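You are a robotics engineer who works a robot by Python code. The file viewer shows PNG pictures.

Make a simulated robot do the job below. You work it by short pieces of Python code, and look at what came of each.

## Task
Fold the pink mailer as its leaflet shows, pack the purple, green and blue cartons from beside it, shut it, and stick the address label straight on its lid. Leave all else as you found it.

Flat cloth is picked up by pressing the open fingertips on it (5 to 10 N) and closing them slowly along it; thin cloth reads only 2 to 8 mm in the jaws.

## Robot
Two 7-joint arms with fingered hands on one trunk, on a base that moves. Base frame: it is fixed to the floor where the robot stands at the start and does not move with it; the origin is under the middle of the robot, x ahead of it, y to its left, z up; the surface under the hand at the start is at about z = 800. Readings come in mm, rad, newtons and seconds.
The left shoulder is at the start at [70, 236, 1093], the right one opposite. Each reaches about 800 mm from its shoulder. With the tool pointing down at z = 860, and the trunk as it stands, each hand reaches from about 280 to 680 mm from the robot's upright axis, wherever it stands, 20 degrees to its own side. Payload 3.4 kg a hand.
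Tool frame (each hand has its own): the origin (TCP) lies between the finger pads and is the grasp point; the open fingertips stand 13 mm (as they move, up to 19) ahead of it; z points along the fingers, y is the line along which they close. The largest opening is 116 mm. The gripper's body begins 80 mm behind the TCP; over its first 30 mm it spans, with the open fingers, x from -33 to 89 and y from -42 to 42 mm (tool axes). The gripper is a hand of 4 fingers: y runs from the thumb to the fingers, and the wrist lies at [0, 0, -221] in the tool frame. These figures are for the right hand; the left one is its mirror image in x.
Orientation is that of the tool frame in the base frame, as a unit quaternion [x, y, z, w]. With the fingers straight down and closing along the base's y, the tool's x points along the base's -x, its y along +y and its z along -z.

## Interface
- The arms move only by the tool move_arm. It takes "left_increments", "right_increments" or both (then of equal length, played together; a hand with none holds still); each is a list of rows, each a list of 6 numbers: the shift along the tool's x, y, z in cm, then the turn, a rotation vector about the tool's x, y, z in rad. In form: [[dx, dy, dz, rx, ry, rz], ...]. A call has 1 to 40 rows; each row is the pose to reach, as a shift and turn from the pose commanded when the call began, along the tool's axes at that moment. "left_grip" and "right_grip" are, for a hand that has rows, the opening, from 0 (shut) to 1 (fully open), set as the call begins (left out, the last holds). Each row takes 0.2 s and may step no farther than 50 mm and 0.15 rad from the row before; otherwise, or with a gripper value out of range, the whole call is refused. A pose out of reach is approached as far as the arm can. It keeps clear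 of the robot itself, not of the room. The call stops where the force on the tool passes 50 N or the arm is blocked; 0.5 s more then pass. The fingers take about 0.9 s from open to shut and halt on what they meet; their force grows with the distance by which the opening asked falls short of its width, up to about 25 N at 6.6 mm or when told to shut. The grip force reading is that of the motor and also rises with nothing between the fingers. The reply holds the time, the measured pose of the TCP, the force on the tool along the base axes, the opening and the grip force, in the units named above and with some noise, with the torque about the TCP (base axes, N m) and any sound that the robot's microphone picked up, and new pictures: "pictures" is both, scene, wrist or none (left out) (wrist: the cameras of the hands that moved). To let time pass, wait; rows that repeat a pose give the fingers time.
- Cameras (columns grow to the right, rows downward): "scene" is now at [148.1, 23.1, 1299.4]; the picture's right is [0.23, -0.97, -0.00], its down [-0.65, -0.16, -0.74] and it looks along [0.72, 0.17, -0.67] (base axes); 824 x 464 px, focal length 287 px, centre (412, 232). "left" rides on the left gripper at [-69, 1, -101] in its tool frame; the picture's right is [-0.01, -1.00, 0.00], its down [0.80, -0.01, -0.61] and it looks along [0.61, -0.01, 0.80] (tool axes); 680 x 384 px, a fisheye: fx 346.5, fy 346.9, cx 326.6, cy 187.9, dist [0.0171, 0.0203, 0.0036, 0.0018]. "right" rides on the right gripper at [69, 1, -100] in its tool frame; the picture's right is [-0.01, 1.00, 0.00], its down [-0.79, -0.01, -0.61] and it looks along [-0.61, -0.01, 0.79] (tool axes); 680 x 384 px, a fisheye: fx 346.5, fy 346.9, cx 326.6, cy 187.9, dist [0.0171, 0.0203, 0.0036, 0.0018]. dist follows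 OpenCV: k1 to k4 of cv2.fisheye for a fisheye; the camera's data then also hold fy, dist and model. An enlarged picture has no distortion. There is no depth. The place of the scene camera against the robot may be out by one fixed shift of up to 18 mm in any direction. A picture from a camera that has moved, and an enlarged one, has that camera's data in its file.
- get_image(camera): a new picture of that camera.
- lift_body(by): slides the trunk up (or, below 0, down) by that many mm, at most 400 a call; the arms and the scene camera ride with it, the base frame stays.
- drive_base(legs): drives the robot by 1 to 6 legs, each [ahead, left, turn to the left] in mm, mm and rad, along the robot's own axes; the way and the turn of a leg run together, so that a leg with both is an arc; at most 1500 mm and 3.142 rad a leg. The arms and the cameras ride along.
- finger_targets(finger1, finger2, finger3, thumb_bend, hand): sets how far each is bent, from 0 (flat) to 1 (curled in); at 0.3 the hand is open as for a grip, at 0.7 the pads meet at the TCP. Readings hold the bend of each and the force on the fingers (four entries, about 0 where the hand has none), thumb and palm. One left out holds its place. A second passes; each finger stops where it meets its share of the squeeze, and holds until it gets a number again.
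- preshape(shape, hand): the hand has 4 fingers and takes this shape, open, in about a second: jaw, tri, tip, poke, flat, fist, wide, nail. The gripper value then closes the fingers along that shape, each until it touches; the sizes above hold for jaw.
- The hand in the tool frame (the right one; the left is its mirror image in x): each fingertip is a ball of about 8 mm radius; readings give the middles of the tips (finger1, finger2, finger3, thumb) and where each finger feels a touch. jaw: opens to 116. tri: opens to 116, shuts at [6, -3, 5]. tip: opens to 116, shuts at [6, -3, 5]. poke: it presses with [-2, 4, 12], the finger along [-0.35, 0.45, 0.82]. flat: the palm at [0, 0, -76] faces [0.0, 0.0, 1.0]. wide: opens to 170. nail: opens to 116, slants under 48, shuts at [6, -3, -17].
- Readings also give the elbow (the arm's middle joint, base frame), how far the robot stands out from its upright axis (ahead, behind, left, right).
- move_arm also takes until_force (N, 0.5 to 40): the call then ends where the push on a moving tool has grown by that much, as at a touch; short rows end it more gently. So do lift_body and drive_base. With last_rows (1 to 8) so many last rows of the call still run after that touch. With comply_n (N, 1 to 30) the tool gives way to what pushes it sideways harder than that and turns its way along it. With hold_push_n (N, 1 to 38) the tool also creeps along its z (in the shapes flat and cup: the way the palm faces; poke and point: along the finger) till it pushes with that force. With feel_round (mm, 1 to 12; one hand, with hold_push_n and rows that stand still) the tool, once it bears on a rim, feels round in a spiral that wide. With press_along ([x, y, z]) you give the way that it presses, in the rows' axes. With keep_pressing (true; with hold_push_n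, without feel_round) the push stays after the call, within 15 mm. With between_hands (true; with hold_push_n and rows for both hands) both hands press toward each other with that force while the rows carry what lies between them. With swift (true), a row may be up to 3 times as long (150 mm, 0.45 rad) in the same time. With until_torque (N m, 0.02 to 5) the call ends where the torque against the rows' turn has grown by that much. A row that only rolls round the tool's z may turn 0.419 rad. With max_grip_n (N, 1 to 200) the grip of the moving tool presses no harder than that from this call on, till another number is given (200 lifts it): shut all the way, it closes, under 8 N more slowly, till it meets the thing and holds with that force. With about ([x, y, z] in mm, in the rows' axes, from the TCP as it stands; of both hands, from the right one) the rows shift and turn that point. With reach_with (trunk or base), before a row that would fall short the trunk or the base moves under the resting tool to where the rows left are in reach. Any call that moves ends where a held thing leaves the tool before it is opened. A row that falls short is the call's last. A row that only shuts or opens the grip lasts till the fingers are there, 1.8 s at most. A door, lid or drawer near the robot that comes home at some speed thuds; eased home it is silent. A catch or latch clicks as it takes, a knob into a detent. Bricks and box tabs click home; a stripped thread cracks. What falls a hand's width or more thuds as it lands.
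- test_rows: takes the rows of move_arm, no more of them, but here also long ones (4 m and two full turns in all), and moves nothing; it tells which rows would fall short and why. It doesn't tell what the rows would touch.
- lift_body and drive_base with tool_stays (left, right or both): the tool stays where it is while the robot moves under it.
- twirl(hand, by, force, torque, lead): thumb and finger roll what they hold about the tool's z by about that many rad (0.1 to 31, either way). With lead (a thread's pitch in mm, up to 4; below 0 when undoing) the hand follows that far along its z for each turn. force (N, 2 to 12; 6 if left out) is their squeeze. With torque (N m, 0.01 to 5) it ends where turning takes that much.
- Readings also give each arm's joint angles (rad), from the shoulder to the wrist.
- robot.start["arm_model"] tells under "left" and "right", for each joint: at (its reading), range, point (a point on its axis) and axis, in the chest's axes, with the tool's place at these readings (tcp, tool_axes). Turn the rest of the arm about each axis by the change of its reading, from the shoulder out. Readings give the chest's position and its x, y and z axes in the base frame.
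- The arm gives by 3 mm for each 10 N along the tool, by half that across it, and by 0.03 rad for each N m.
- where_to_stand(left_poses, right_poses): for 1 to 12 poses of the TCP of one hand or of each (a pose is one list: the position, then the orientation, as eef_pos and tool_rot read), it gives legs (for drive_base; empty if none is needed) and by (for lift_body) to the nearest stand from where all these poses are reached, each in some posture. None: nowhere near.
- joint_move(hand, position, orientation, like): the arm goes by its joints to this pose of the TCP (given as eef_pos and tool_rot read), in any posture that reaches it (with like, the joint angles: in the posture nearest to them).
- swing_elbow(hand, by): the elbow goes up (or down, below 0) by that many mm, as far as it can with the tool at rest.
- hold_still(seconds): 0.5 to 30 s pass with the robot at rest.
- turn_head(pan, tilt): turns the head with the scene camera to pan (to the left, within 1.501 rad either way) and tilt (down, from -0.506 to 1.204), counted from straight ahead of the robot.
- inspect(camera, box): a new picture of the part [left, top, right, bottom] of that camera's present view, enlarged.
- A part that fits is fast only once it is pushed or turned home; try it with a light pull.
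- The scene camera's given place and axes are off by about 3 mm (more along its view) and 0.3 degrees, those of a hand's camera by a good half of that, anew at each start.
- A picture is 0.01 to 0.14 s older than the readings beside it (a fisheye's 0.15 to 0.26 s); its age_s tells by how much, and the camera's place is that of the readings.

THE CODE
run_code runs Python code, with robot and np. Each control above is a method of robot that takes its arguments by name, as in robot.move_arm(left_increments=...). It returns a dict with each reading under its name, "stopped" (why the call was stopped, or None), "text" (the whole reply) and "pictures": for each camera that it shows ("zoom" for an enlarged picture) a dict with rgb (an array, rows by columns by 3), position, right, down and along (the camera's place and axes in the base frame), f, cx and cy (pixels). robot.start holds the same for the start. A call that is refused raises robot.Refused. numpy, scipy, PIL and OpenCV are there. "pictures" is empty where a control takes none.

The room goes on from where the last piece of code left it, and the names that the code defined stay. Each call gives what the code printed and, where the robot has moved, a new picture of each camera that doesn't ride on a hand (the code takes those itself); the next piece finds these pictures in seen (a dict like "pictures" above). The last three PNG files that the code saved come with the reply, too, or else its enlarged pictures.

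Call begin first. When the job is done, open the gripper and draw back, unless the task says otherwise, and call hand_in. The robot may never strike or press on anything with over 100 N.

Request:
begin()

```text
The code runs in /workdir/runs/start0.
time: 0.0
left_eef_pos: [526.5, 263.1, 1085.3]
left_tool_rot: [0.0, 1.0, 0.0, -0.001]
left_wrist_force: [-0.7, -0.2, -0.7]
left_torque: [0.0, 0.01, -0.02]
left_grip_width: 115.9
left_finger_force: 0.0
left_shape: jaw
left_bend: [0.3, 0.3, 0.3, 0.3]
left_finger forces: [0.1, 0.1, 0.0, 0.0, 0.0, 0.0]
left_fingertips: [[-18.7, 66.2, 4.3], [18.7, 65.9, 3.9], [19.1, -66.1, 4.6], [-18.6, -66.3, 5.4]]
left_joint angles: [1.92, 0.709, -1.415, 1.251, -1.424, 2.012, -0.974]
left_elbow: [279.3, 393.9, 1174.8]
right_eef_pos: [431.4, -140.6, 1070.1]
right_tool_rot: [-0.001, 1.0, 0.0, -0.001]
right_wrist_force: [0.7, 0.6, 0.4]
right_torque: [-0.03, 0.0, 0.02]
right_grip_width: 116.0
right_finger_force: 0.1
right_shape: jaw
right_bend: [0.3, 0.3, 0.3, 0.3]
right_finger forces: [0.1, 0.1, 0.0, 0.0, 0.0, 0.0]
right_fingertips: [[19.6, 65.7, 4.8], [-19.6, 66.3, 6.1], [-18.7, -66.2, 4.5], [19.7, -65.7, 4.5]]
right_joint angles: [1.806, 0.649, -1.229, 1.721, -1.29, 2.011, 2.738]
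right_elbow: [295.6, -381.9, 1155.5]
trunk travel left (down, up): [-600.0, 340.0]
robot x, y, heading: [-0.9, -2.3, -0.0]
stands out: [621.0, 263.0, 461.0, 451.0]
chest position: [3.3, -0.1, 1093.8]
chest axes: [[1.0, 0.0, -0.0031], [0.0, 1.0, -0.0003], [0.0031, 0.0003, 1.0]]
head pan, tilt: [0.237, 0.737]
at 0 s; pictures: scene
```

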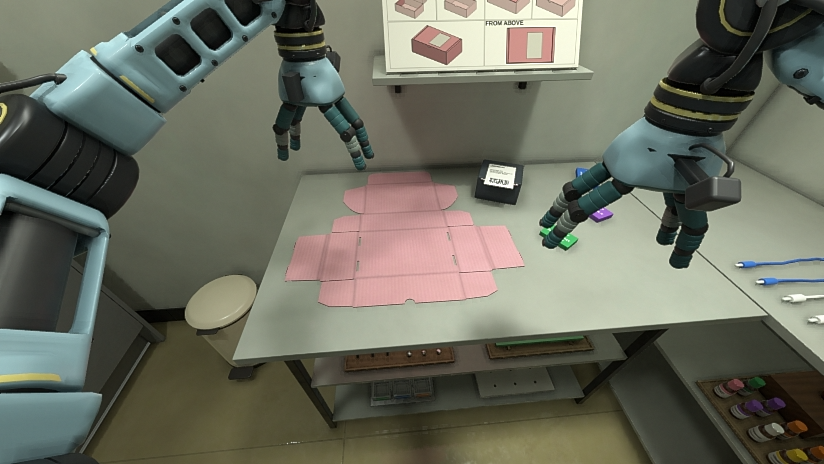

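```python
from PIL import Image
import json
def save(p,name):
    Image.fromarray(np.asarray(p['rgb']).astype(np.uint8)).save(name)
print(robot.start.keys())
print(robot.start['arm_model'])
r=robot.turn_head(pan=0.1,tilt=0.1)
print(r['text'])
save(r['pictures']['scene'],'s1.png')
```

```text
dict_keys(['stopped', 'text', 'time', 'left_eef_pos', 'left_tool_rot', 'left_wrist_force', 'left_torque', 'left_grip_width', 'left_finger_force', 'left_shape', 'left_bend', 'left_finger forces', 'left_fingertips', 'left_joint angles', 'left_elbow', 'right_eef_pos', 'right_tool_rot', 'right_wrist_force', 'right_torque', 'right_grip_width', 'right_finger_force', 'right_shape', 'right_bend', 'right_finger forces', 'right_fingertips', 'right_joint angles', 'right_elbow', 'trunk travel left (down, up)', 'robot x, y, heading', 'stands out', 'chest position', 'chest axes', 'head pan, tilt', 'pictures', 'arm_model'])
{'left': {'at': [1.92039, 0.7093, -1.41616, 1.2521, -1.42489, 2.01167, -0.97424], 'range': [[-1.15192, 2.96706], [-0.40143, 2.56563], [-2.56563, 2.56563], [0.03491, 2.51327], [-2.86234, 2.86234], [-2.00713, 2.00713], [-3.00197, 3.00197]], 'point': [[66.6, 168.9, 0.3], [66.6, 235.8, 0.4], [125.1, 289.2, 21.9], [277.2, 392.4, 82.6], [364.1, 367.5, 128.3], [518.1, 262.6, 217.1], [518.4, 262.6, 162.1]], 'axis': [[0.0, -1.0, -0.0003], [-0.3455, -0.0003, 0.9384], [-0.7121, -0.6512, -0.2623], [0.4355, -0.1166, -0.8926], [-0.7461, 0.5081, -0.4304], [0.5617, 0.8273, 0.003], [-0.0051, -0.0002, 1.0]], 'slides': [False, False, False, False, False, False, False], 'tcp': [519.2, 262.7, -4.3], 'tool_axes': [[-1.0, -0.0001, -0.0051], [-0.0001, 1.0, 0.0002], [0.0051, 0.0002, -1.0]]}, 'right': {'at': [1.80589, 0.64891, -1.22784, 1.72124, -1.29015, 2.01062, 2.73912], 'range': [[-1.15192, 2.96706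], [-0.40143, 2.56563], [-2.56563, 2.56563], [0.03491, 2.51327], [-2.86234, 2.86234], [-2.00713, 2.00713], [-3.00197, 3.00197]], 'point': [[66.6, -169.5, 0.2], [66.6, -236.4, 0.2], [130.2, -286.0, 15.6], [292.0, -380.2, 64.8], [350.2, -313.3, 113.7], [422.9, -141.5, 202.0], [423.2, -141.5, 147.0]], 'axis': [[0.0, -1.0, -0.0003], [0.2359, 0.0003, -0.9718], [0.7743, -0.6043, 0.1878], [-0.4196, -0.2682, 0.8672], [0.3522, 0.8324, 0.4279], [-0.92, 0.3918, -0.0047], [0.0053, 0.0003, -1.0]], 'slides': [False, False, False, False, False, False, False], 'tcp': [424.0, -141.4, -19.4], 'tool_axes': [[-1.0, 0.0001, -0.0053], [0.0001, 1.0, 0.0003], [0.0053, 0.0003, -1.0]]}}
time: 1.4
left_eef_pos: [526.3, 263.0, 1085.1]
left_tool_rot: [0.0, 1.0, 0.0, -0.001]
left_wrist_force: [-0.7, -0.3, 0.7]
left_torque: [0.0, 0.0, 0.01]
left_grip_width: 115.9
left_finger_force: 0.1
left_shape: jaw
left_bend: [0.3, 0.3, 0.3, 0.3]
left_finger forces: [0.0, 0.1, 0.0, 0.1, 0.0, 0.1]
left_fingertips: [[-18.7, 66.2, 4.3], [18.7, 65.9, 3.9], [19.1, -66.1, 4.6], [-18.6, -66.3, 5.4]]
left_joint angles: [1.92, 0.71, -1.415, 1.253, -1.424, 2.012, -0.974]
left_elbow: [279.3, 393.9, 1174.8]
right_eef_pos: [431.7, -140.5, 1069.7]
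right_tool_rot: [-0.001, 1.0, 0.0, -0.001]
right_wrist_force: [-0.9, -1.1, 0.1]
right_torque: [0.0, 0.01, 0.01]
right_grip_width: 116.0
right_finger_force: 0.1
right_shape: jaw
right_bend: [0.3, 0.3, 0.3, 0.3]
right_finger forces: [0.0, 0.0, 0.0, 0.0, 0.1, 0.0]
right_fingertips: [[19.6, 65.7, 4.8], [-19.6, 66.3, 6.1], [-18.7, -66.2, 4.5], [19.7, -65.7, 4.5]]
right_joint angles: [1.805, 0.648, -1.229, 1.721, -1.292, 2.011, 2.738]
right_elbow: [295.6, -381.9, 1155.5]
trunk travel left (down, up): [-600.0, 340.0]
robot x, y, heading: [-0.9, -2.3, -0.0]
stands out: [621.0, 263.0, 461.0, 451.0]
chest position: [3.3, -0.1, 1093.8]
chest axes: [[1.0, 0.0, -0.0031], [0.0, 1.0, -0.0003], [0.0031, 0.0003, 1.0]]
head pan, tilt: [0.099, 0.099]
at 1 s; pictures: scene, s1.png
```

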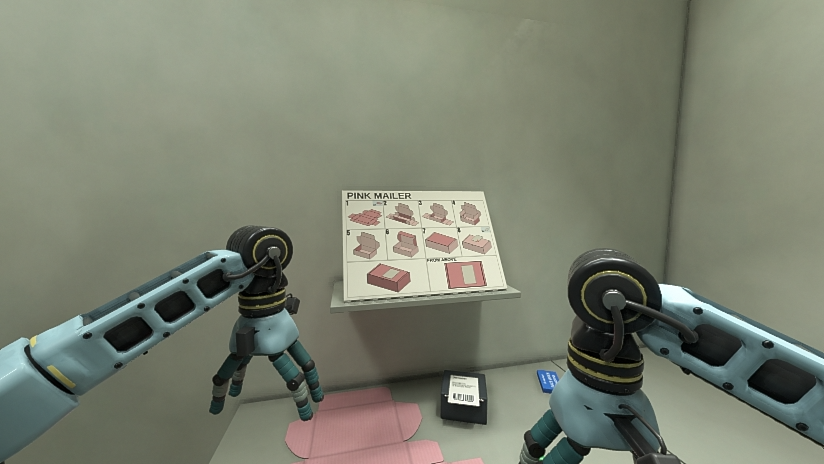

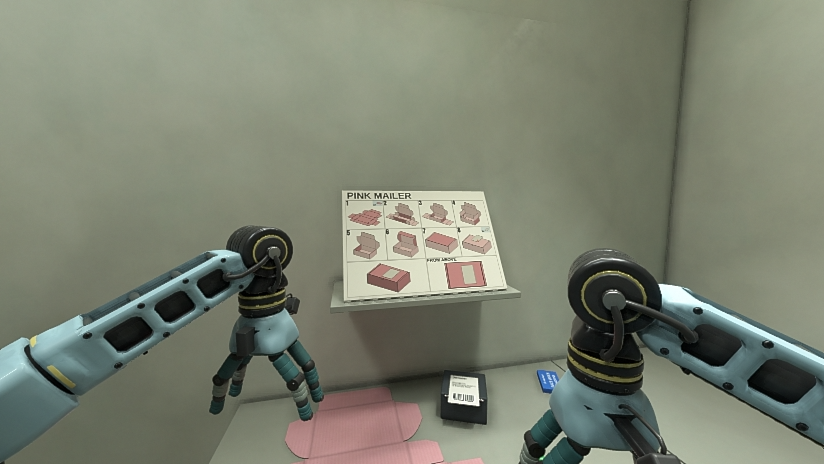

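```python
r=robot.inspect(camera='scene',box=[335,185,515,305]); save(r['pictures']['zoom'],'z0.png'); print(r['pictures']['zoom']['rgb'].shape)
r=robot.inspect(camera='scene',box=[340,195,425,245]); save(r['pictures']['zoom'],'z1.png')
r=robot.inspect(camera='scene',box=[415,195,500,245]); save(r['pictures']['zoom'],'z2.png')
```

```text
(464, 824, 3)
at 1 s; pictures: z0.png, z1.png, z2.png
```

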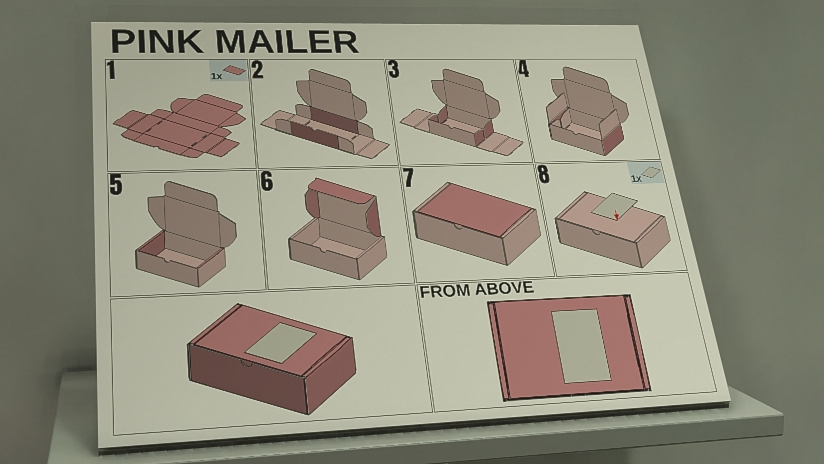

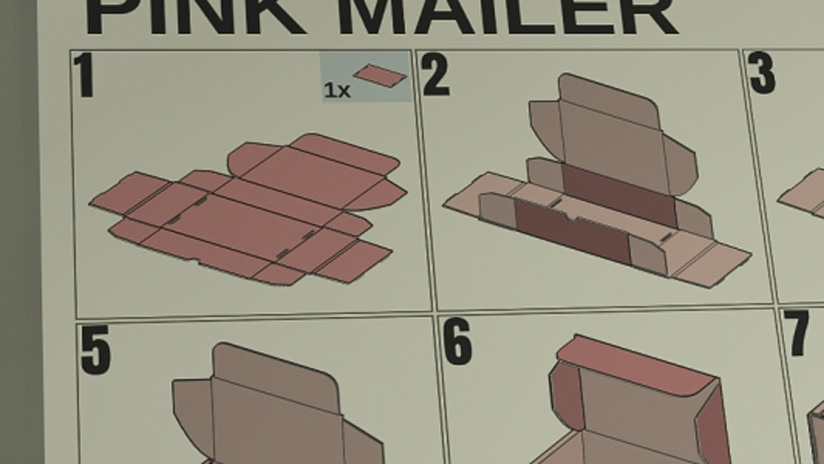

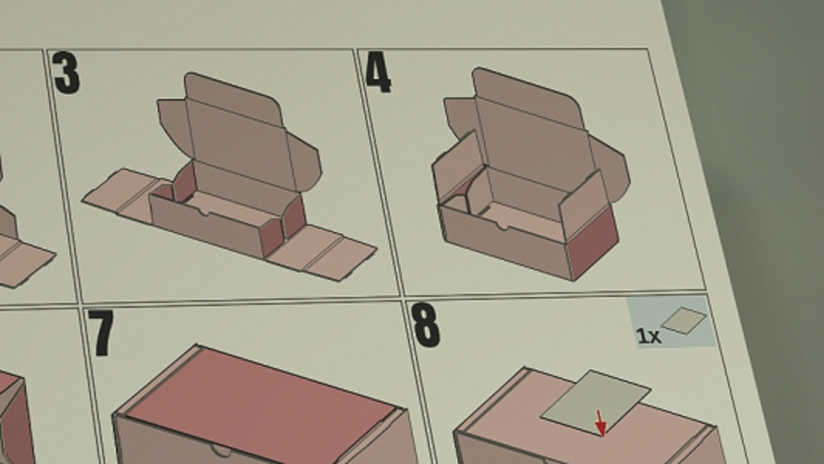

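```python
r=robot.inspect(camera='scene',box=[345,222,425,267]); save(r['pictures']['zoom'],'z0.png')
r=robot.inspect(camera='scene',box=[418,220,498,265]); save(r['pictures']['zoom'],'z1.png')
r=robot.inspect(camera='scene',box=[420,250,500,295]); save(r['pictures']['zoom'],'z2.png')
```

```text
at 1 s; pictures: z0.png, z1.png, z2.png
```

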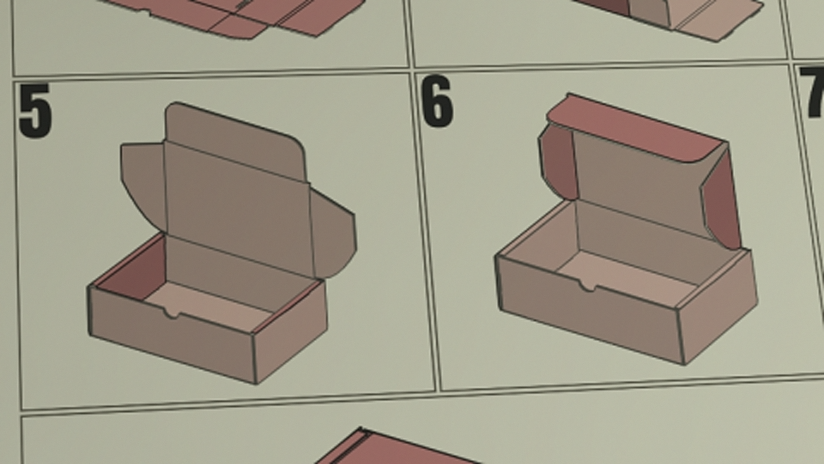

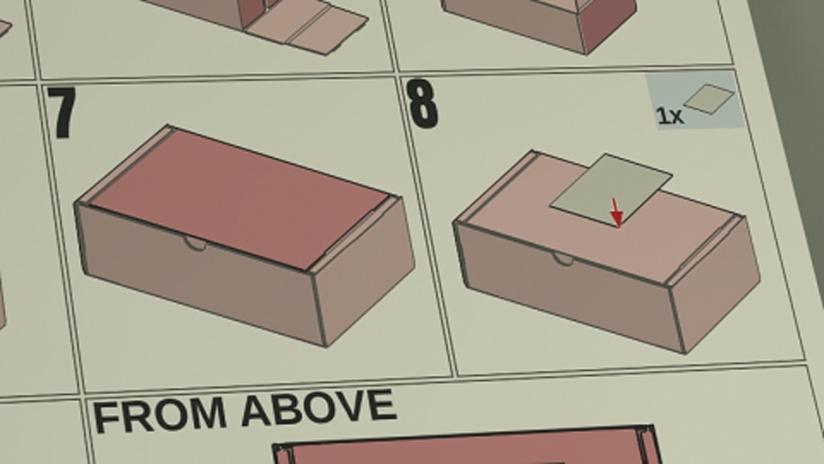

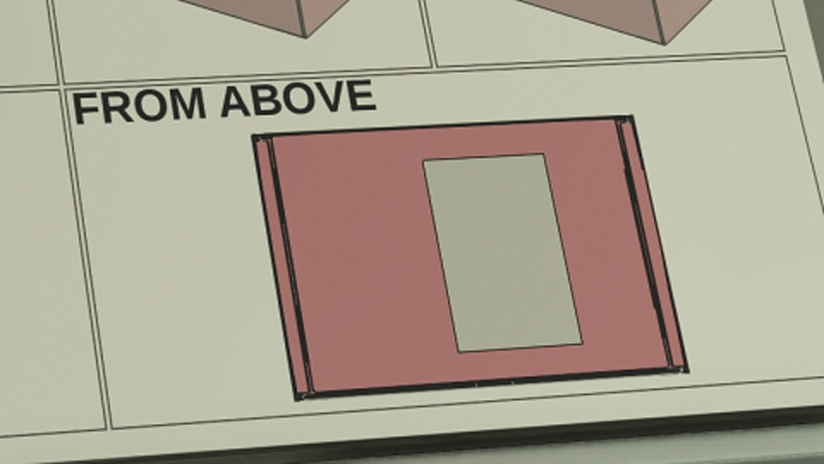

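```python
r=robot.inspect(camera='scene',box=[350,252,430,297]); save(r['pictures']['zoom'],'z0.png')
r=robot.turn_head(pan=0.1,tilt=0.8)
P=r['pictures']['scene']
print({k:v for k,v in P.items() if k!='rgb'})
r=robot.inspect(camera='scene',box=[230,130,510,300]); save(r['pictures']['zoom'],'z1.png')
print({k:v for k,v in r['pictures']['zoom'].items() if k!='rgb'})
r=robot.inspect(camera='scene',box=[420,120,620,250]); save(r['pictures']['zoom'],'z2.png')
```

```text
{'position': array([ 146.7,    9.6, 1293.4]), 'right': array([ 0.0992, -0.9951,  0.    ]), 'down': array([-0.7158, -0.0713, -0.6946]), 'along': array([ 0.6912,  0.0689, -0.7194]), 'f': 286.7, 'cx': 412.0, 'cy': 232.0, 'age_s': 0.017}
{'position': array([ 146.7,    9.6, 1293.4]), 'right': array([ 0.0992, -0.9951,  0.    ]), 'down': array([-0.7158, -0.0713, -0.6946]), 'along': array([ 0.6912,  0.0689, -0.7194]), 'f': 782.6, 'cx': 526.6, 'cy': 278.4, 'age_s': 0.017}
at 3 s; pictures: scene, z0.png, z1.png, z2.png
```

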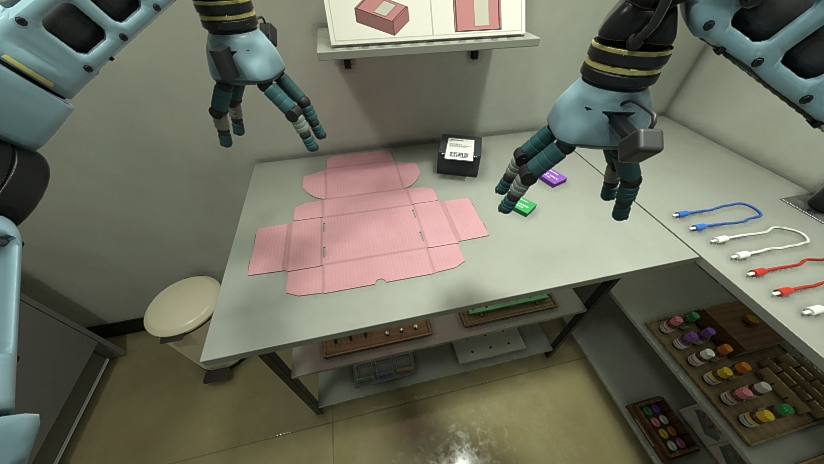

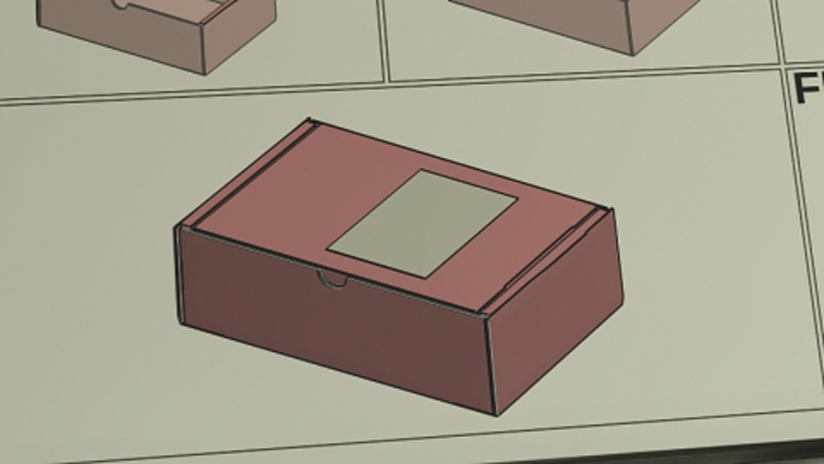

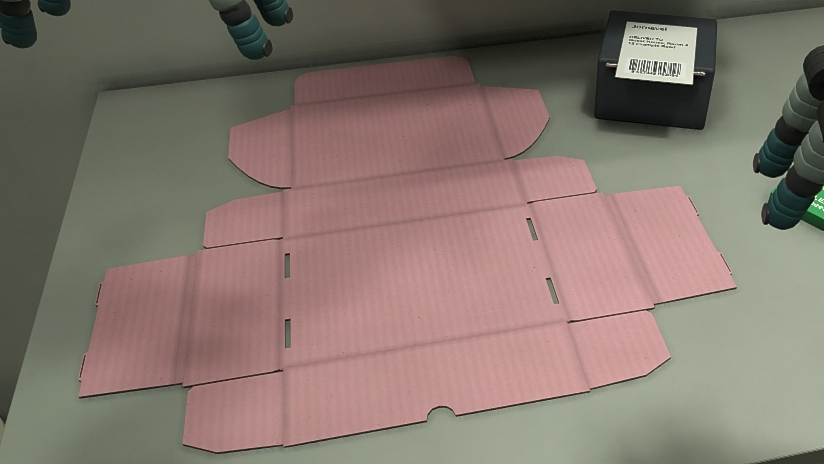

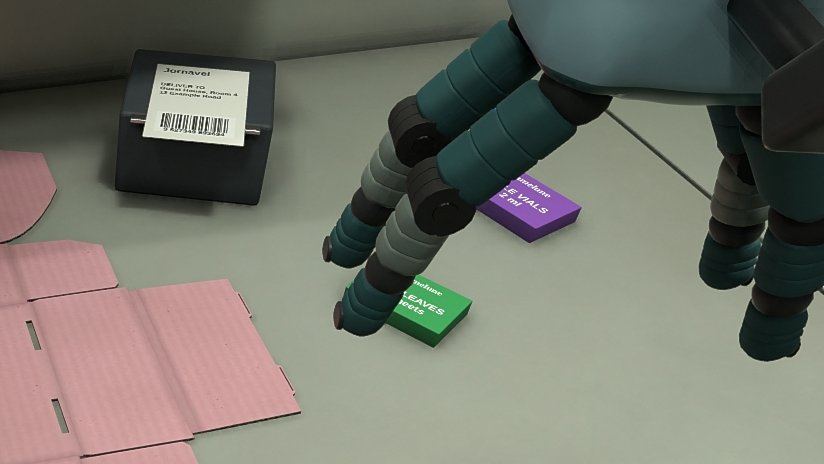

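```python
from scipy.spatial.transform import Rotation as Rot, Slerp
import cv2
def ray(P,u,v):
    if P.get('dist') is not None and P.get('model',None) is not None and 'fish' in str(P.get('model')):
        K=np.array([[P['f'],0,P['cx']],[0,P.get('fy',P['f']),P['cy']],[0,0,1.]])
        x,y=cv2.fisheye.undistortPoints(np.array([[[u,v]]],float),K,np.array(P['dist'],float))[0,0]
    else:
        x=(u-P['cx'])/P['f']; y=(v-P['cy'])/P.get('fy',P['f'])
    d=np.array(P['along'])+x*np.array(P['right'])+y*np.array(P['down'])
    return np.array(P['position'],float),d/np.linalg.norm(d)
def onz(P,u,v,z):
    o,d=ray(P,u,v); return o+d*(z-o[2])/d[2]
def proj(P,X):
    X=np.atleast_2d(np.array(X,float))-np.array(P['position'])
    c=np.stack([X@np.array(P['right']),X@np.array(P['down']),X@np.array(P['along'])],1)
    if P.get('dist') is not None and 'fish' in str(P.get('model')):
        K=np.array([[P['f'],0,P['cx']],[0,P.get('fy',P['f']),P['cy']],[0,0,1.]])
        rr=np.hypot(c[:,0],c[:,1]); th=np.arctan2(rr,c[:,2]); k=P['dist']
        td=th*(1+k[0]*th**2+k[1]*th**4+k[2]*th**6+k[3]*th**8)
        return np.stack([P['cx']+P['f']*td*c[:,0]/np.maximum(rr,1e-9),P['cy']+P.get('fy',P['f'])*td*c[:,1]/np.maximum(rr,1e-9)],1)
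    return np.stack([P['cx']+P['f']*c[:,0]/c[:,2],P['cy']+P.get('fy',P['f'])*c[:,1]/c[:,2]],1)
def tri(obs):
    A=np.zeros((3,3));b=np.zeros(3)
    for P,u,v in obs:
        o,d=ray(P,u,v); M=np.eye(3)-np.outer(d,d); A+=M; b+=M@o
    X=np.linalg.solve(A,b)
    return X,[float(np.linalg.norm(np.cross(X-ray(P,u,v)[0],ray(P,u,v)[1]))) for P,u,v in obs]
np.set_printoptions(precision=1,suppress=True,linewidth=150)
Z=robot.inspect(camera='scene',box=[230,130,510,300])['pictures']['zoom']
pts=dict(baseFL=(283,370),baseFR=(567,322),baseBL=(283,238),baseBR=(528,203),frontL=(284,446),frontR=(590,391),
 backTL=(290,188),backTR=(508,158),lidTL=(293,106),lidTR=(480,84),tuckL=(300,72),tuckR=(465,56),
 LwF=(186,386),LwB=(195,254),LiF=(79,397),LiB=(106,269),RwF=(654,305),RwB=(605,194),RiF=(736,288),RiB=(682,186),
 earFL1=(188,389),earFL2=(183,445),earFR1=(652,312),earFR2=(671,357),earBL=(204,247),earBR=(597,191),
 wingL1=(231,128),wingL2=(229,158),wingR1=(541,90),wingR2=(549,118),tableBL=(99,91),
 slotL1=(288,253),slotL2=(288,277),slotL3=(288,319),slotL4=(288,348),slotR1=(529,218),slotR2=(535,240),slotR3=(548,278),slotR4=(555,303))
for k,(u,v) in pts.items(): print(k,onz(Z,u,v,802))
for u,v in [(201,362),(698,257),(254,163)]: print(onz(P,u,v,800))
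```

```text
baseFL [500.5 236.9 802. ]
baseFR [572.2  18.4 802. ]
baseBL [648.  284.5 802. ]
baseBR [719.3  65.3 802. ]
frontL [433.8 214.6 802. ]
frontR [504.3  -3.6 802. ]
backTL [718.6 300.2 802. ]
backTR [787.7  92.6 802. ]
lidTL [857.5 340.7 802. ]
lidTR [922.3 140.7 802. ]
tuckL [926.8 354.  802. ]
tuckR [981.5 167.3 802. ]
LwF [478.1 306.4 802. ]
LwB [619.6 356.6 802. ]
LiF [460.1 383.4 802. ]
LiB [593.5 427.4 802. ]
RwF [598.4 -53.6 802. ]
RwB [740.2  -8.  802. ]
RiF [ 625.3 -124.2  802. ]
RiB [759.9 -83.1 802. ]
earFL1 [475.5 303.7 802. ]
earFL2 [427.3 287.6 802. ]
earFR1 [590.3 -51.8 802. ]
earFR2 [543.7 -66.3 802. ]
earBL [629.2 352.1 802. ]
earBR [743.9  -0.1 802. ]
wingL1 [810.4 394.1 802. ]
wingL2 [759.3 377.2 802. ]
wingR1 [916.8  69.9 802. ]
wingR2 [862.7  56.5 802. ]
tableBL [865.  569.1 802. ]
slotL1 [629.2 273.8 802. ]
slotL2 [599.8 264.4 802. ]
slotL3 [552.5 249.4 802. ]
slotL4 [522.4 239.8 802. ]
slotR1 [697.9  62.3 802. ]
slotR2 [668.3  53.9 802. ]
slotR3 [621.2  38.1 802. ]
slotR4 [592.4  29.9 802. ]
[286.8 376.4 800. ]
[ 607.1 -578.7  800. ]
[869.3 576.5 800. ]
at 3 s; pictures: 015_zoom.png
```

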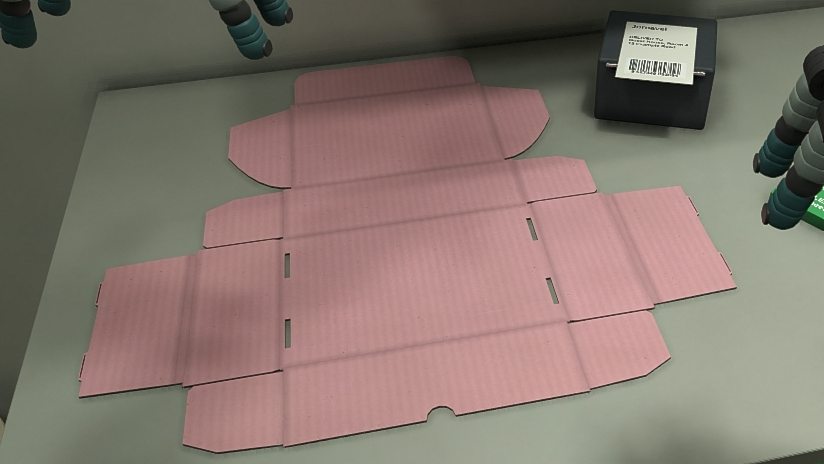

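```python
L=robot.get_image(camera='left')['pictures']['left']; R_=robot.get_image(camera='right')['pictures']['right']
print({k:v for k,v in L.items() if k!='rgb'})
save(L,'l.png'); save(R_,'r.png')
r=robot.inspect(camera='scene',box=[480,120,660,230]); save(r['pictures']['zoom'],'z2.png')
```

```text
{'position': array([ 595.3,  263.8, 1186.9]), 'right': array([ 0., -1.,  0.]), 'down': array([-0.8, -0. ,  0.6]), 'along': array([-0.6, -0. , -0.8]), 'f': 346.5, 'cx': 326.6, 'cy': 187.9, 'fy': 346.9, 'dist': array([0., 0., 0., 0.]), 'model': 'fisheye', 'age_s': 0.232}
at 3 s; pictures: l.png, r.png, z2.png
```

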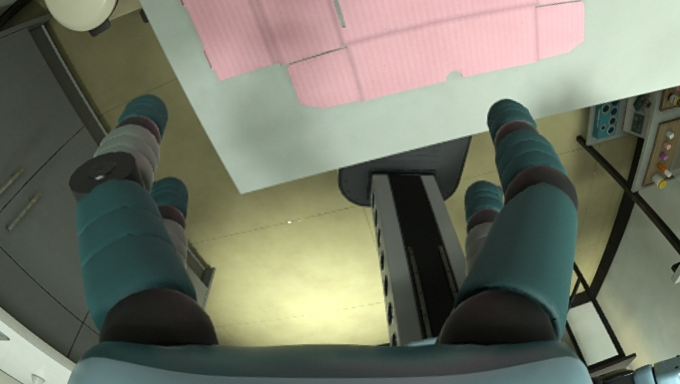

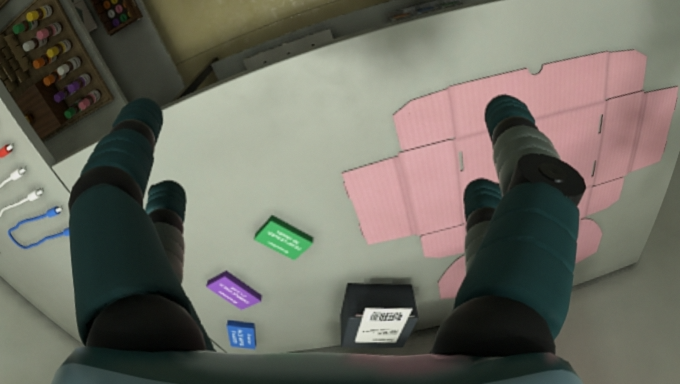

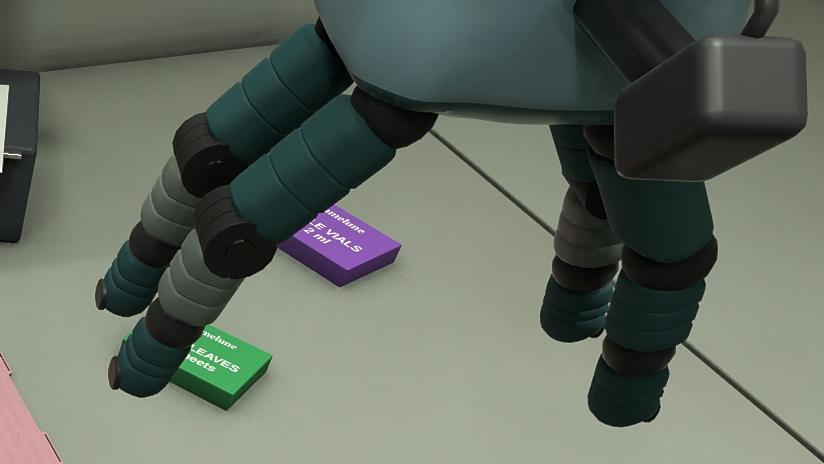

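```python
S={'r':None}
CMD={}
def upd(r):
    S['r']=r; return r
def meas(h,r=None):
    r=r or S['r']
    return np.array(r[h+'_eef_pos'],float),Rot.from_quat(r[h+'_tool_rot'])
def sync(h=None):
    for k in ([h] if h else ['left','right']): CMD[k]=meas(k)
r=upd(robot.turn_head(pan=0.0,tilt=1.2)); sync()
print(r['left_tool_rot'],type(r['left_tool_rot']))
print(r.keys())
```

```text
[0.0, 1.0, 0.0, -0.001] <class 'list'>
dict_keys(['stopped', 'text', 'time', 'left_eef_pos', 'left_tool_rot', 'left_wrist_force', 'left_torque', 'left_grip_width', 'left_finger_force', 'left_shape', 'left_bend', 'left_finger forces', 'left_fingertips', 'left_joint angles', 'left_elbow', 'right_eef_pos', 'right_tool_rot', 'right_wrist_force', 'right_torque', 'right_grip_width', 'right_finger_force', 'right_shape', 'right_bend', 'right_finger forces', 'right_fingertips', 'right_joint angles', 'right_elbow', 'trunk travel left (down, up)', 'robot x, y, heading', 'stands out', 'chest position', 'chest axes', 'head pan, tilt', 'pictures'])
at 4 s; pictures: scene
```

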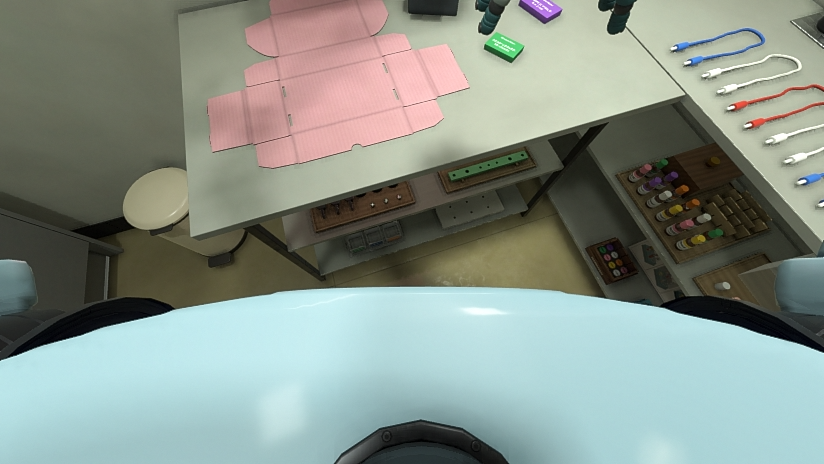

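```python
def brief(r,hands=('left','right')):
    s='t=%.1f stopped=%s'%(r['time'],r['stopped'])
    for h in hands:
        s+='\n %s p=%s F=%s T=%s w=%.1f ff=%s'%(h,np.array(r[h+'_eef_pos']),np.array(r[h+'_wrist_force']),r[h+'_torque'],r[h+'_grip_width'],r[h+'_finger forces'])
    known=('left_','right_','time','trunk travel','robot x','stands out','chest','head pan')
    ex=[l for l in r['text'].split('\n') if not l.startswith(known) or 'touch' in l or 'mean' in l]
    if ex: s+='\n  '+' | '.join(ex)
    print(s)
r=upd(robot.drive_base(legs=[[0,0,0.318],[110,-44,0]])); sync()
print(r['text'])
r=upd(robot.turn_head(pan=0.0,tilt=0.9))
```

```text
time: 7.2
left_eef_pos: [537.0, 406.5, 1084.9]
left_tool_rot: [-0.157, 0.988, -0.001, -0.001]
left_wrist_force: [-0.7, 0.3, -0.8]
left_torque: [-0.05, -0.02, 0.0]
left_grip_width: 115.9
left_finger_force: 0.1
left_shape: jaw
left_bend: [0.3, 0.3, 0.3, 0.3]
left_finger forces: [0.0, 0.1, 0.0, 0.1, 0.0, 0.1]
left_fingertips: [[-18.7, 66.2, 4.3], [18.7, 65.9, 3.9], [19.1, -66.1, 4.6], [-18.6, -66.3, 5.4]]
left_joint angles: [1.92, 0.71, -1.415, 1.253, -1.424, 2.012, -0.974]
left_elbow: [267.9, 453.2, 1173.4]
right_eef_pos: [572.5, -8.0, 1071.0]
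right_tool_rot: [-0.157, 0.988, 0.001, -0.001]
right_wrist_force: [-0.2, 0.3, -0.7]
right_torque: [0.02, 0.01, 0.01]
right_grip_width: 116.0
right_finger_force: 0.1
right_shape: jaw
right_bend: [0.3, 0.3, 0.3, 0.3]
right_finger forces: [0.0, 0.0, 0.0, 0.0, 0.1, 0.1]
right_fingertips: [[19.6, 65.7, 4.8], [-19.6, 66.3, 6.1], [-18.7, -66.2, 4.5], [19.7, -65.7, 4.5]]
right_joint angles: [1.806, 0.649, -1.229, 1.721, -1.29, 2.011, 2.738]
right_elbow: [518.0, -277.6, 1154.7]
trunk travel left (down, up): [-600.0, 340.0]
robot x, y, heading: [115.0, -10.5, 0.311]
stands out: [621.0, 263.0, 461.0, 451.0]
chest position: [122.4, -5.4, 1092.3]
chest axes: [[0.951, 0.3091, -0.0026], [-0.3091, 0.951, -0.0004], [0.0023, 0.0012, 1.0]]
head pan, tilt: [0.0, 1.199]
at 8 s; pictures: scene
```

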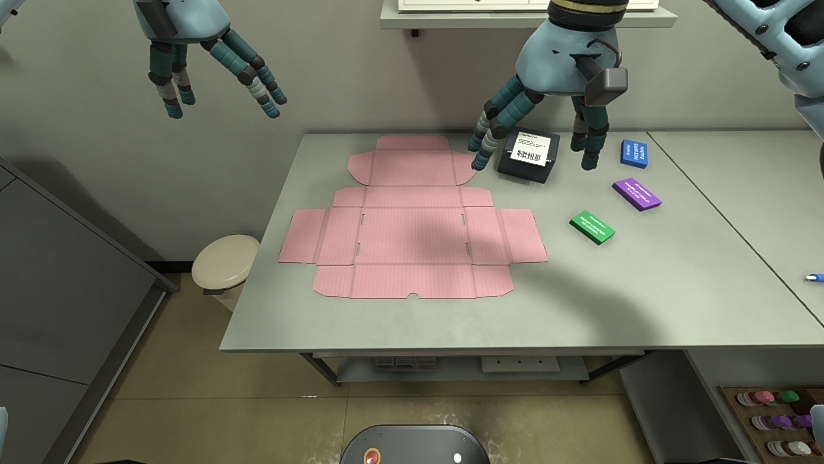

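```python
TH=0.3125
RW=Rot.from_euler('z',TH); OW=np.array([610.,151.,800.])
def w2b(p): return RW.apply(np.array(p,float))+OW
def b2w(p): return RW.inv().apply(np.array(p,float)-OW)
SHIFT=np.zeros(3)
def fixcam(P,scene):
    P=dict(P)
    if scene: P['position']=np.array(P['position'])+SHIFT
    return P
def zoom(box,cam='scene',name=None):
    P=fixcam(robot.inspect(camera=cam,box=[int(b) for b in box])['pictures']['zoom'],cam=='scene')
    if name: save(P,name)
    return P
def shot(cam='scene',name=None):
    P=fixcam(robot.get_image(camera=cam)['pictures'][cam],cam=='scene')
    if name: save(P,name)
    return P
def pw(P,u,v,z=0): return b2w(onz(P,u,v,OW[2]+z))
def ortho(P,xr,yr,z=2,s=2,name=None,grid=20):
    xs=np.arange(xr[1],xr[0],-1/s); ys=np.arange(yr[1],yr[0],-1/s)
    YY,XX=np.meshgrid(ys,xs)
    uv=proj(P,w2b(np.stack([XX.ravel(),YY.ravel(),np.full(XX.size,z)],1))).astype(np.float32)
    im=cv2.remap(np.asarray(P['rgb']).astype(np.uint8),uv[:,0].reshape(XX.shape),uv[:,1].reshape(XX.shape),cv2.INTER_CUBIC)
    im=np.ascontiguousarray(im)
    if grid:
        for x in range(int(np.ceil(xr[0]/grid))*grid,int(xr[1])+1,grid):
            v=int(round((xr[1]-x)*s)); cv2.line(im,(0,v),(8,v),(0,0,255),1); cv2.putText(im,str(x),(10,v+4),0,0.35,(0,0,255),1)
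            for y in range(int(np.ceil(yr[0]/grid))*grid,int(yr[1])+1,grid):
                u=int(round((yr[1]-y)*s)); cv2.circle(im,(u,v),1,(0,0,255),-1)
        for y in range(int(np.ceil(yr[0]/grid))*grid,int(yr[1])+1,grid):
            u=int(round((yr[1]-y)*s)); cv2.putText(im,str(y),(u-12,12),0,0.35,(0,0,255),1)
    if name: Image.fromarray(im).save(name)
    return im
Z=zoom([270,128,560,305],name='z0.png'); Z0=Z
ortho(Z,(-170,390),(-290,290),s=1.8,name='o.png');
```

```text
at 8 s; pictures: z0.png, o.png
```

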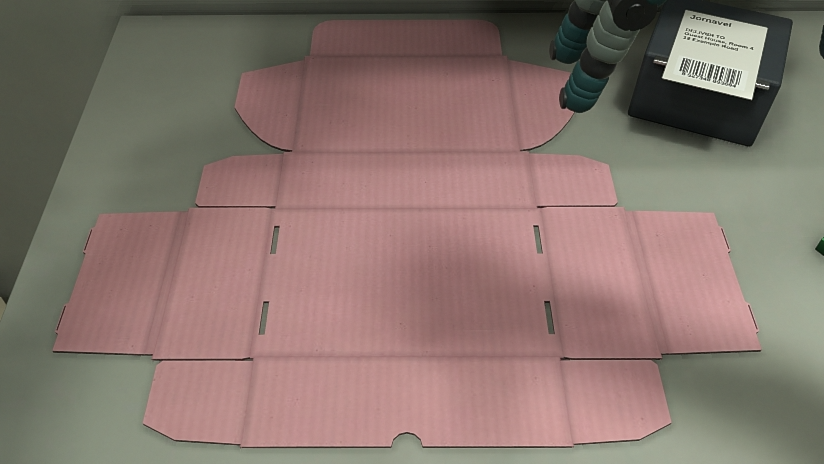

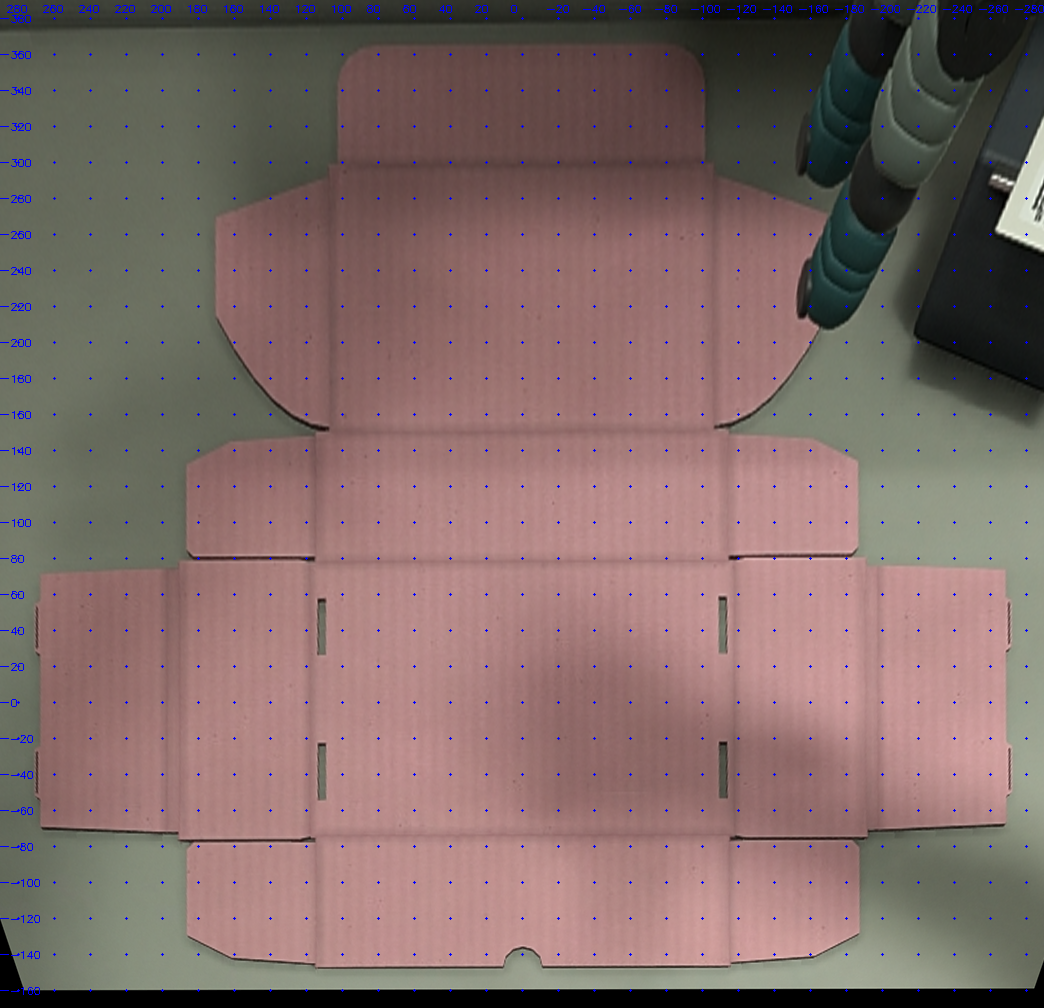

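```python
def ori(z,y):
    z=np.array(z,float); z/=np.linalg.norm(z); y=np.array(y,float); y=y-z*(y@z); y/=np.linalg.norm(y)
    return Rot.from_matrix(np.stack([np.cross(y,z),y,z],1))
def posew(h,r=None):
    p,R=meas(h,r); return b2w(p),RW.inv()*R
def cmdw(h):
    p,R=CMD[h]; return b2w(p),RW.inv()*R
def basepose(h):
    r=S['r']
    if np.linalg.norm(r[h+'_wrist_force'])<2.5: return meas(h)
    return CMD[h]
def interp(start,wps,step,rstep):
    out=[];p0,R0=start
    for p1,R1 in wps:
        p1=p0 if p1 is None else np.array(p1,float); R1=R0 if R1 is None else R1
        rv=(R0.inv()*R1).as_rotvec()
        n=max(1,int(np.ceil(max(np.linalg.norm(p1-p0)/step,np.linalg.norm(rv)/rstep))))
        for i in range(1,n+1): out.append((p0+(p1-p0)*i/n,R0*Rot.from_rotvec(rv*i/n)))
        p0,R0=p1,R1
    return out
def rows_of(base,poses):
    pb,Rb=base; rows=[]
    for p,R in poses:
        rows.append([float(a) for a in np.r_[Rb.inv().apply(w2b(p)-pb)/10,(Rb.inv()*RW*R).as_rotvec()]])
    return rows
def say(r,hands=('left','right')):
    s='t=%.1f stopped=%s'%(r['time'],r['stopped'])
    for h in hands:
        p,R=posew(h,r)
        s+='\n %s p=%s z=%s y=%s F=%s w=%.1f ff=%s'%(h,p,np.array2string(R.as_matrix()[:,2],precision=2),np.array2string(R.as_matrix()[:,1],precision=2),RW.inv().apply(r[h+'_wrist_force']),r[h+'_grip_width'],r[h+'_finger forces'])
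    std=('time','trunk travel','robot x','stands out','chest','head pan')+tuple(h+'_'+k for h in('left','right') for k in('eef_pos','tool_rot','wrist_force:','torque','grip_width','finger_force','shape','bend','finger forces','fingertips','joint angles','elbow'))
    ex=[l for l in r['text'].split('\n') if l.strip() and not l.startswith(std)]
    if ex: s+='\n  '+' | '.join(ex)
    print(s)
def go(left=None,right=None,step=35,rstep=0.12,lg=None,rg=None,quiet=False,raw=False,usecmd=False,**kw):
    plan={}
    bases={}
    for h,w in (('left',left),('right',right)):
        if w is None: continue
        if isinstance(w,tuple): w=[w]
        b=CMD[h] if usecmd else basepose(h); bases[h]=b
        plan[h]=[(np.array(p,float),R) for p,R in w] if raw else interp((b2w(b[0]),RW.inv()*b[1]),w,step,rstep)
    n=max(len(v) for v in plan.values())
    for h in plan: plan[h]+= [plan[h][-1]]*(n-len(plan[h]))
    i=0
    while i<n:
        j=min(n,i+40)
        # keep the total turn of a call under 2.6 rad
        for h in plan:
            for k in range(i+1,j):
                if (bases[h][1].inv()*RW*plan[h][k][1]).magnitude()>2.6: j=k;break
        a=dict(kw)
        for h in plan: a[h+'_increments']=rows_of(bases[h],plan[h][i:j])
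        if i==0:
            if lg is not None: a['left_grip']=float(lg)
            if rg is not None: a['right_grip']=float(rg)
        r=upd(robot.move_arm(**a))
        for h in plan:
            tgt=(w2b(plan[h][j-1][0]),RW*plan[h][j-1][1])
            if r['stopped'] or 'hold_push_n' in kw or 'comply_n' in kw or np.linalg.norm(meas(h)[0]-tgt[0])>12:
                if not r['stopped'] and 'hold_push_n' not in kw: print('!! off target',h,b2w(meas(h)[0])-plan[h][j-1][0])
                sync(h)
            else: CMD[h]=tgt
            bases[h]=CMD[h]
        if r['stopped']: break
        i=j
    if not quiet or r['stopped']: say(r,list(plan))
    return r
def test(left=None,right=None):
    a={}
    for h,w in (('left',left),('right',right)):
        if w is None: continue
        if isinstance(w,tuple): w=[w]
        a[h+'_increments']=rows_of(basepose(h),w)
    r=robot.test_rows(**a); print(r['text']); return r
def tips(h,r=None):
    r=r or S['r']; p,R=posew(h,r); return p+R.apply(np.array(r[h+'_fingertips']))
def shape(h,s):
    r=upd(robot.preshape(shape=s,hand=h)); return r
def grip(h,g,n=3,**kw):
    a={h+'_increments':[[0]*6]*n,h+'_grip':float(g)}; a.update(kw)
    return upd(robot.move_arm(**a))
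DOWN=[0,0,-1]
RD=ori(DOWN,[0,1,0]); LD=ori(DOWN,[0,-1,0])
print(posew('left')[0],posew('right')[0])
go(right=([-130,-60,220],RD))
r=shape('right','nail'); print(r['right_fingertips'],r['right_bend'],r['right_grip_width'])
for g in (0.6,0.42,0.35,0.25,0.1,0.0):
    r=grip('right',g); print(g,r['right_fingertips'],r['right_bend'],r['right_grip_width'])
r=grip('right',0.3)
P=shot(); uv=proj(P,w2b(tips('right'))); print(uv)
c=uv.mean(0); zoom([c[0]-110,c[1]-80,c[0]+110,c[1]+44],name='z0.png')
```

```text
[ 10.4 265.1 285.6] [ -82.9 -139.1  271.2]
t=10.4 stopped=None
 right p=[-132.1  -60.7  218.8] z=[-0.  0. -1.] y=[-0.  1.  0.] F=[ 0.7 -0.7 -0.3] w=116.0 ff=[0.0, 0.1, 0.1, 0.0, 0.1, 0.1]
  right joints allow a turn about the tool's z of: [0.698, -5.934]
[[19.6, 65.7, 4.8], [-19.6, 66.3, 6.1], [-18.7, -66.2, 4.5], [19.7, -65.7, 4.5]] [0.3, 0.3, 0.3, 0.3] 116.0
0.6 [[18.8, 42.0, 1.8], [-19.3, 41.4, 2.2], [-17.9, -41.8, 2.2], [19.0, -42.8, 3.7]] [0.46, 0.46, 0.46, 0.48] 69.4
0.42 [[19.4, 28.4, -13.3], [-19.1, 28.2, -12.6], [-18.9, -29.0, -13.0], [18.8, -28.8, -13.2]] [0.57, 0.57, 0.58, 0.48] 48.8
0.35 [[18.9, 25.6, -16.3], [-19.4, 26.1, -15.5], [-19.1, -26.0, -15.1], [19.1, -27.9, -16.0]] [0.6, 0.6, 0.6, 0.48] 40.9
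0.25 [[18.3, 22.2, -17.6], [-19.3, 21.3, -17.4], [-19.1, -21.5, -17.7], [19.5, -22.1, -16.5]] [0.64, 0.64, 0.64, 0.48] 28.6
0.1 [[19.1, 13.2, -16.6], [-18.8, 12.4, -16.8], [-19.1, -14.3, -18.5], [19.3, -12.7, -17.6]] [0.72, 0.72, 0.72, 0.48] 10.9
0.0 [[18.7, 5.1, -18.2], [-19.3, 4.5, -18.2], [-19.6, -5.2, -19.0], [18.9, -5.1, -18.3]] [0.77, 0.77, 0.77, 0.56] 0.0
[[444.2 213.6]
 [441.9 191.3]
 [482.3 191.1]
 [487.5 214.2]]
at 21 s; pictures: scene, z0.png
```

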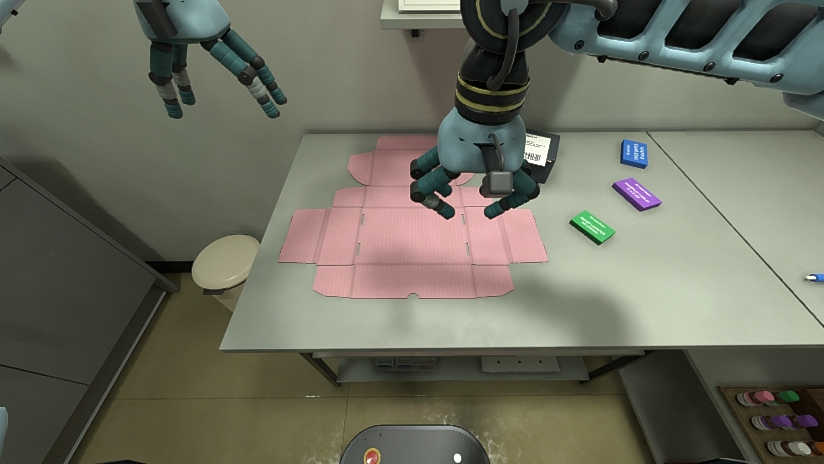

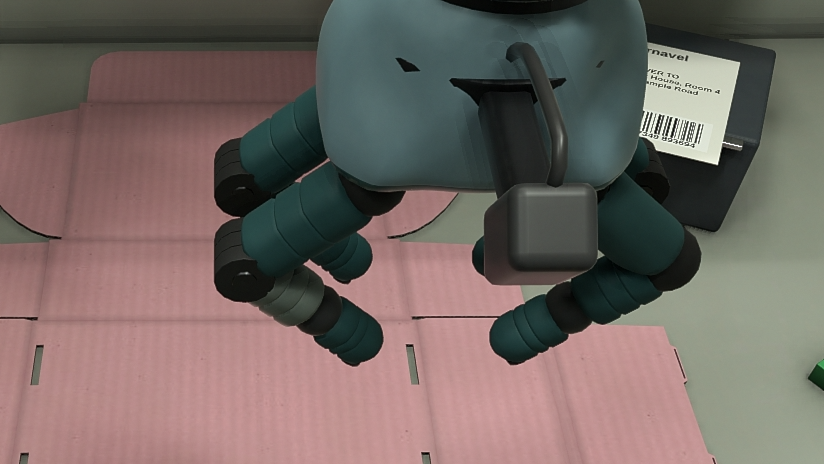

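```python
print(b2w(P['position']))
go(right=([-100,-30,260],ori([0.8,0,-0.6],[0,1,0])))
r=S['r']
P=shot(); uv=proj(P,w2b(tips('right'))); print(uv)
c=uv.mean(0); Z=zoom([c[0]-70,c[1]-35,c[0]+70,c[1]+44])
im=np.ascontiguousarray(Z['rgb']).copy()
for u,v in proj(Z,w2b(tips('right'))): cv2.circle(im,(int(u),int(v)),3,(255,0,0),-1)
Image.fromarray(im).save('z0.png')
Q=shot('right','r.png')
uv=proj(Q,w2b(tips('right'))); print(uv)
c=uv.mean(0); Z=zoom([c[0]-130,c[1]-70,c[0]+130,c[1]+70],'right')
im=np.ascontiguousarray(Z['rgb']).copy()
for u,v in proj(Z,w2b(tips('right'))): cv2.circle(im,(int(u),int(v)),3,(255,0,0),-1)
Image.fromarray(im).save('z1.png')
```

```text
[-374.6    1.5  484.5]
!! off target right [-10.  -11.4 -13.7]
t=23.1 stopped=None
 right p=[-110.   -41.4  246.3] z=[ 0.54 -0.01 -0.84] y=[-0.    1.   -0.01] F=[ 0.  -0.3 -0.5] w=34.6 ff=[0.1, 0.0, 0.1, 0.0, 0.1, 0.1]
  right hand out of reach, approached as far as the arm can: row 6 (row 6: joint 1, 7 at its end (1 is at the shoulder); short by 7.0 mm and 0.122 rad) | right joints allow a turn about the tool's z of: [0.0, -6.109]
[[427.7 194.9]
 [427.1 163.6]
 [470.1 163.1]
 [471.1 195.2]]
[[410.  149.3]
 [396.1 241.2]
 [252.7 242.5]
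 [233.6 148.3]]
at 23 s; pictures: scene, z0.png, r.png, z1.png
```

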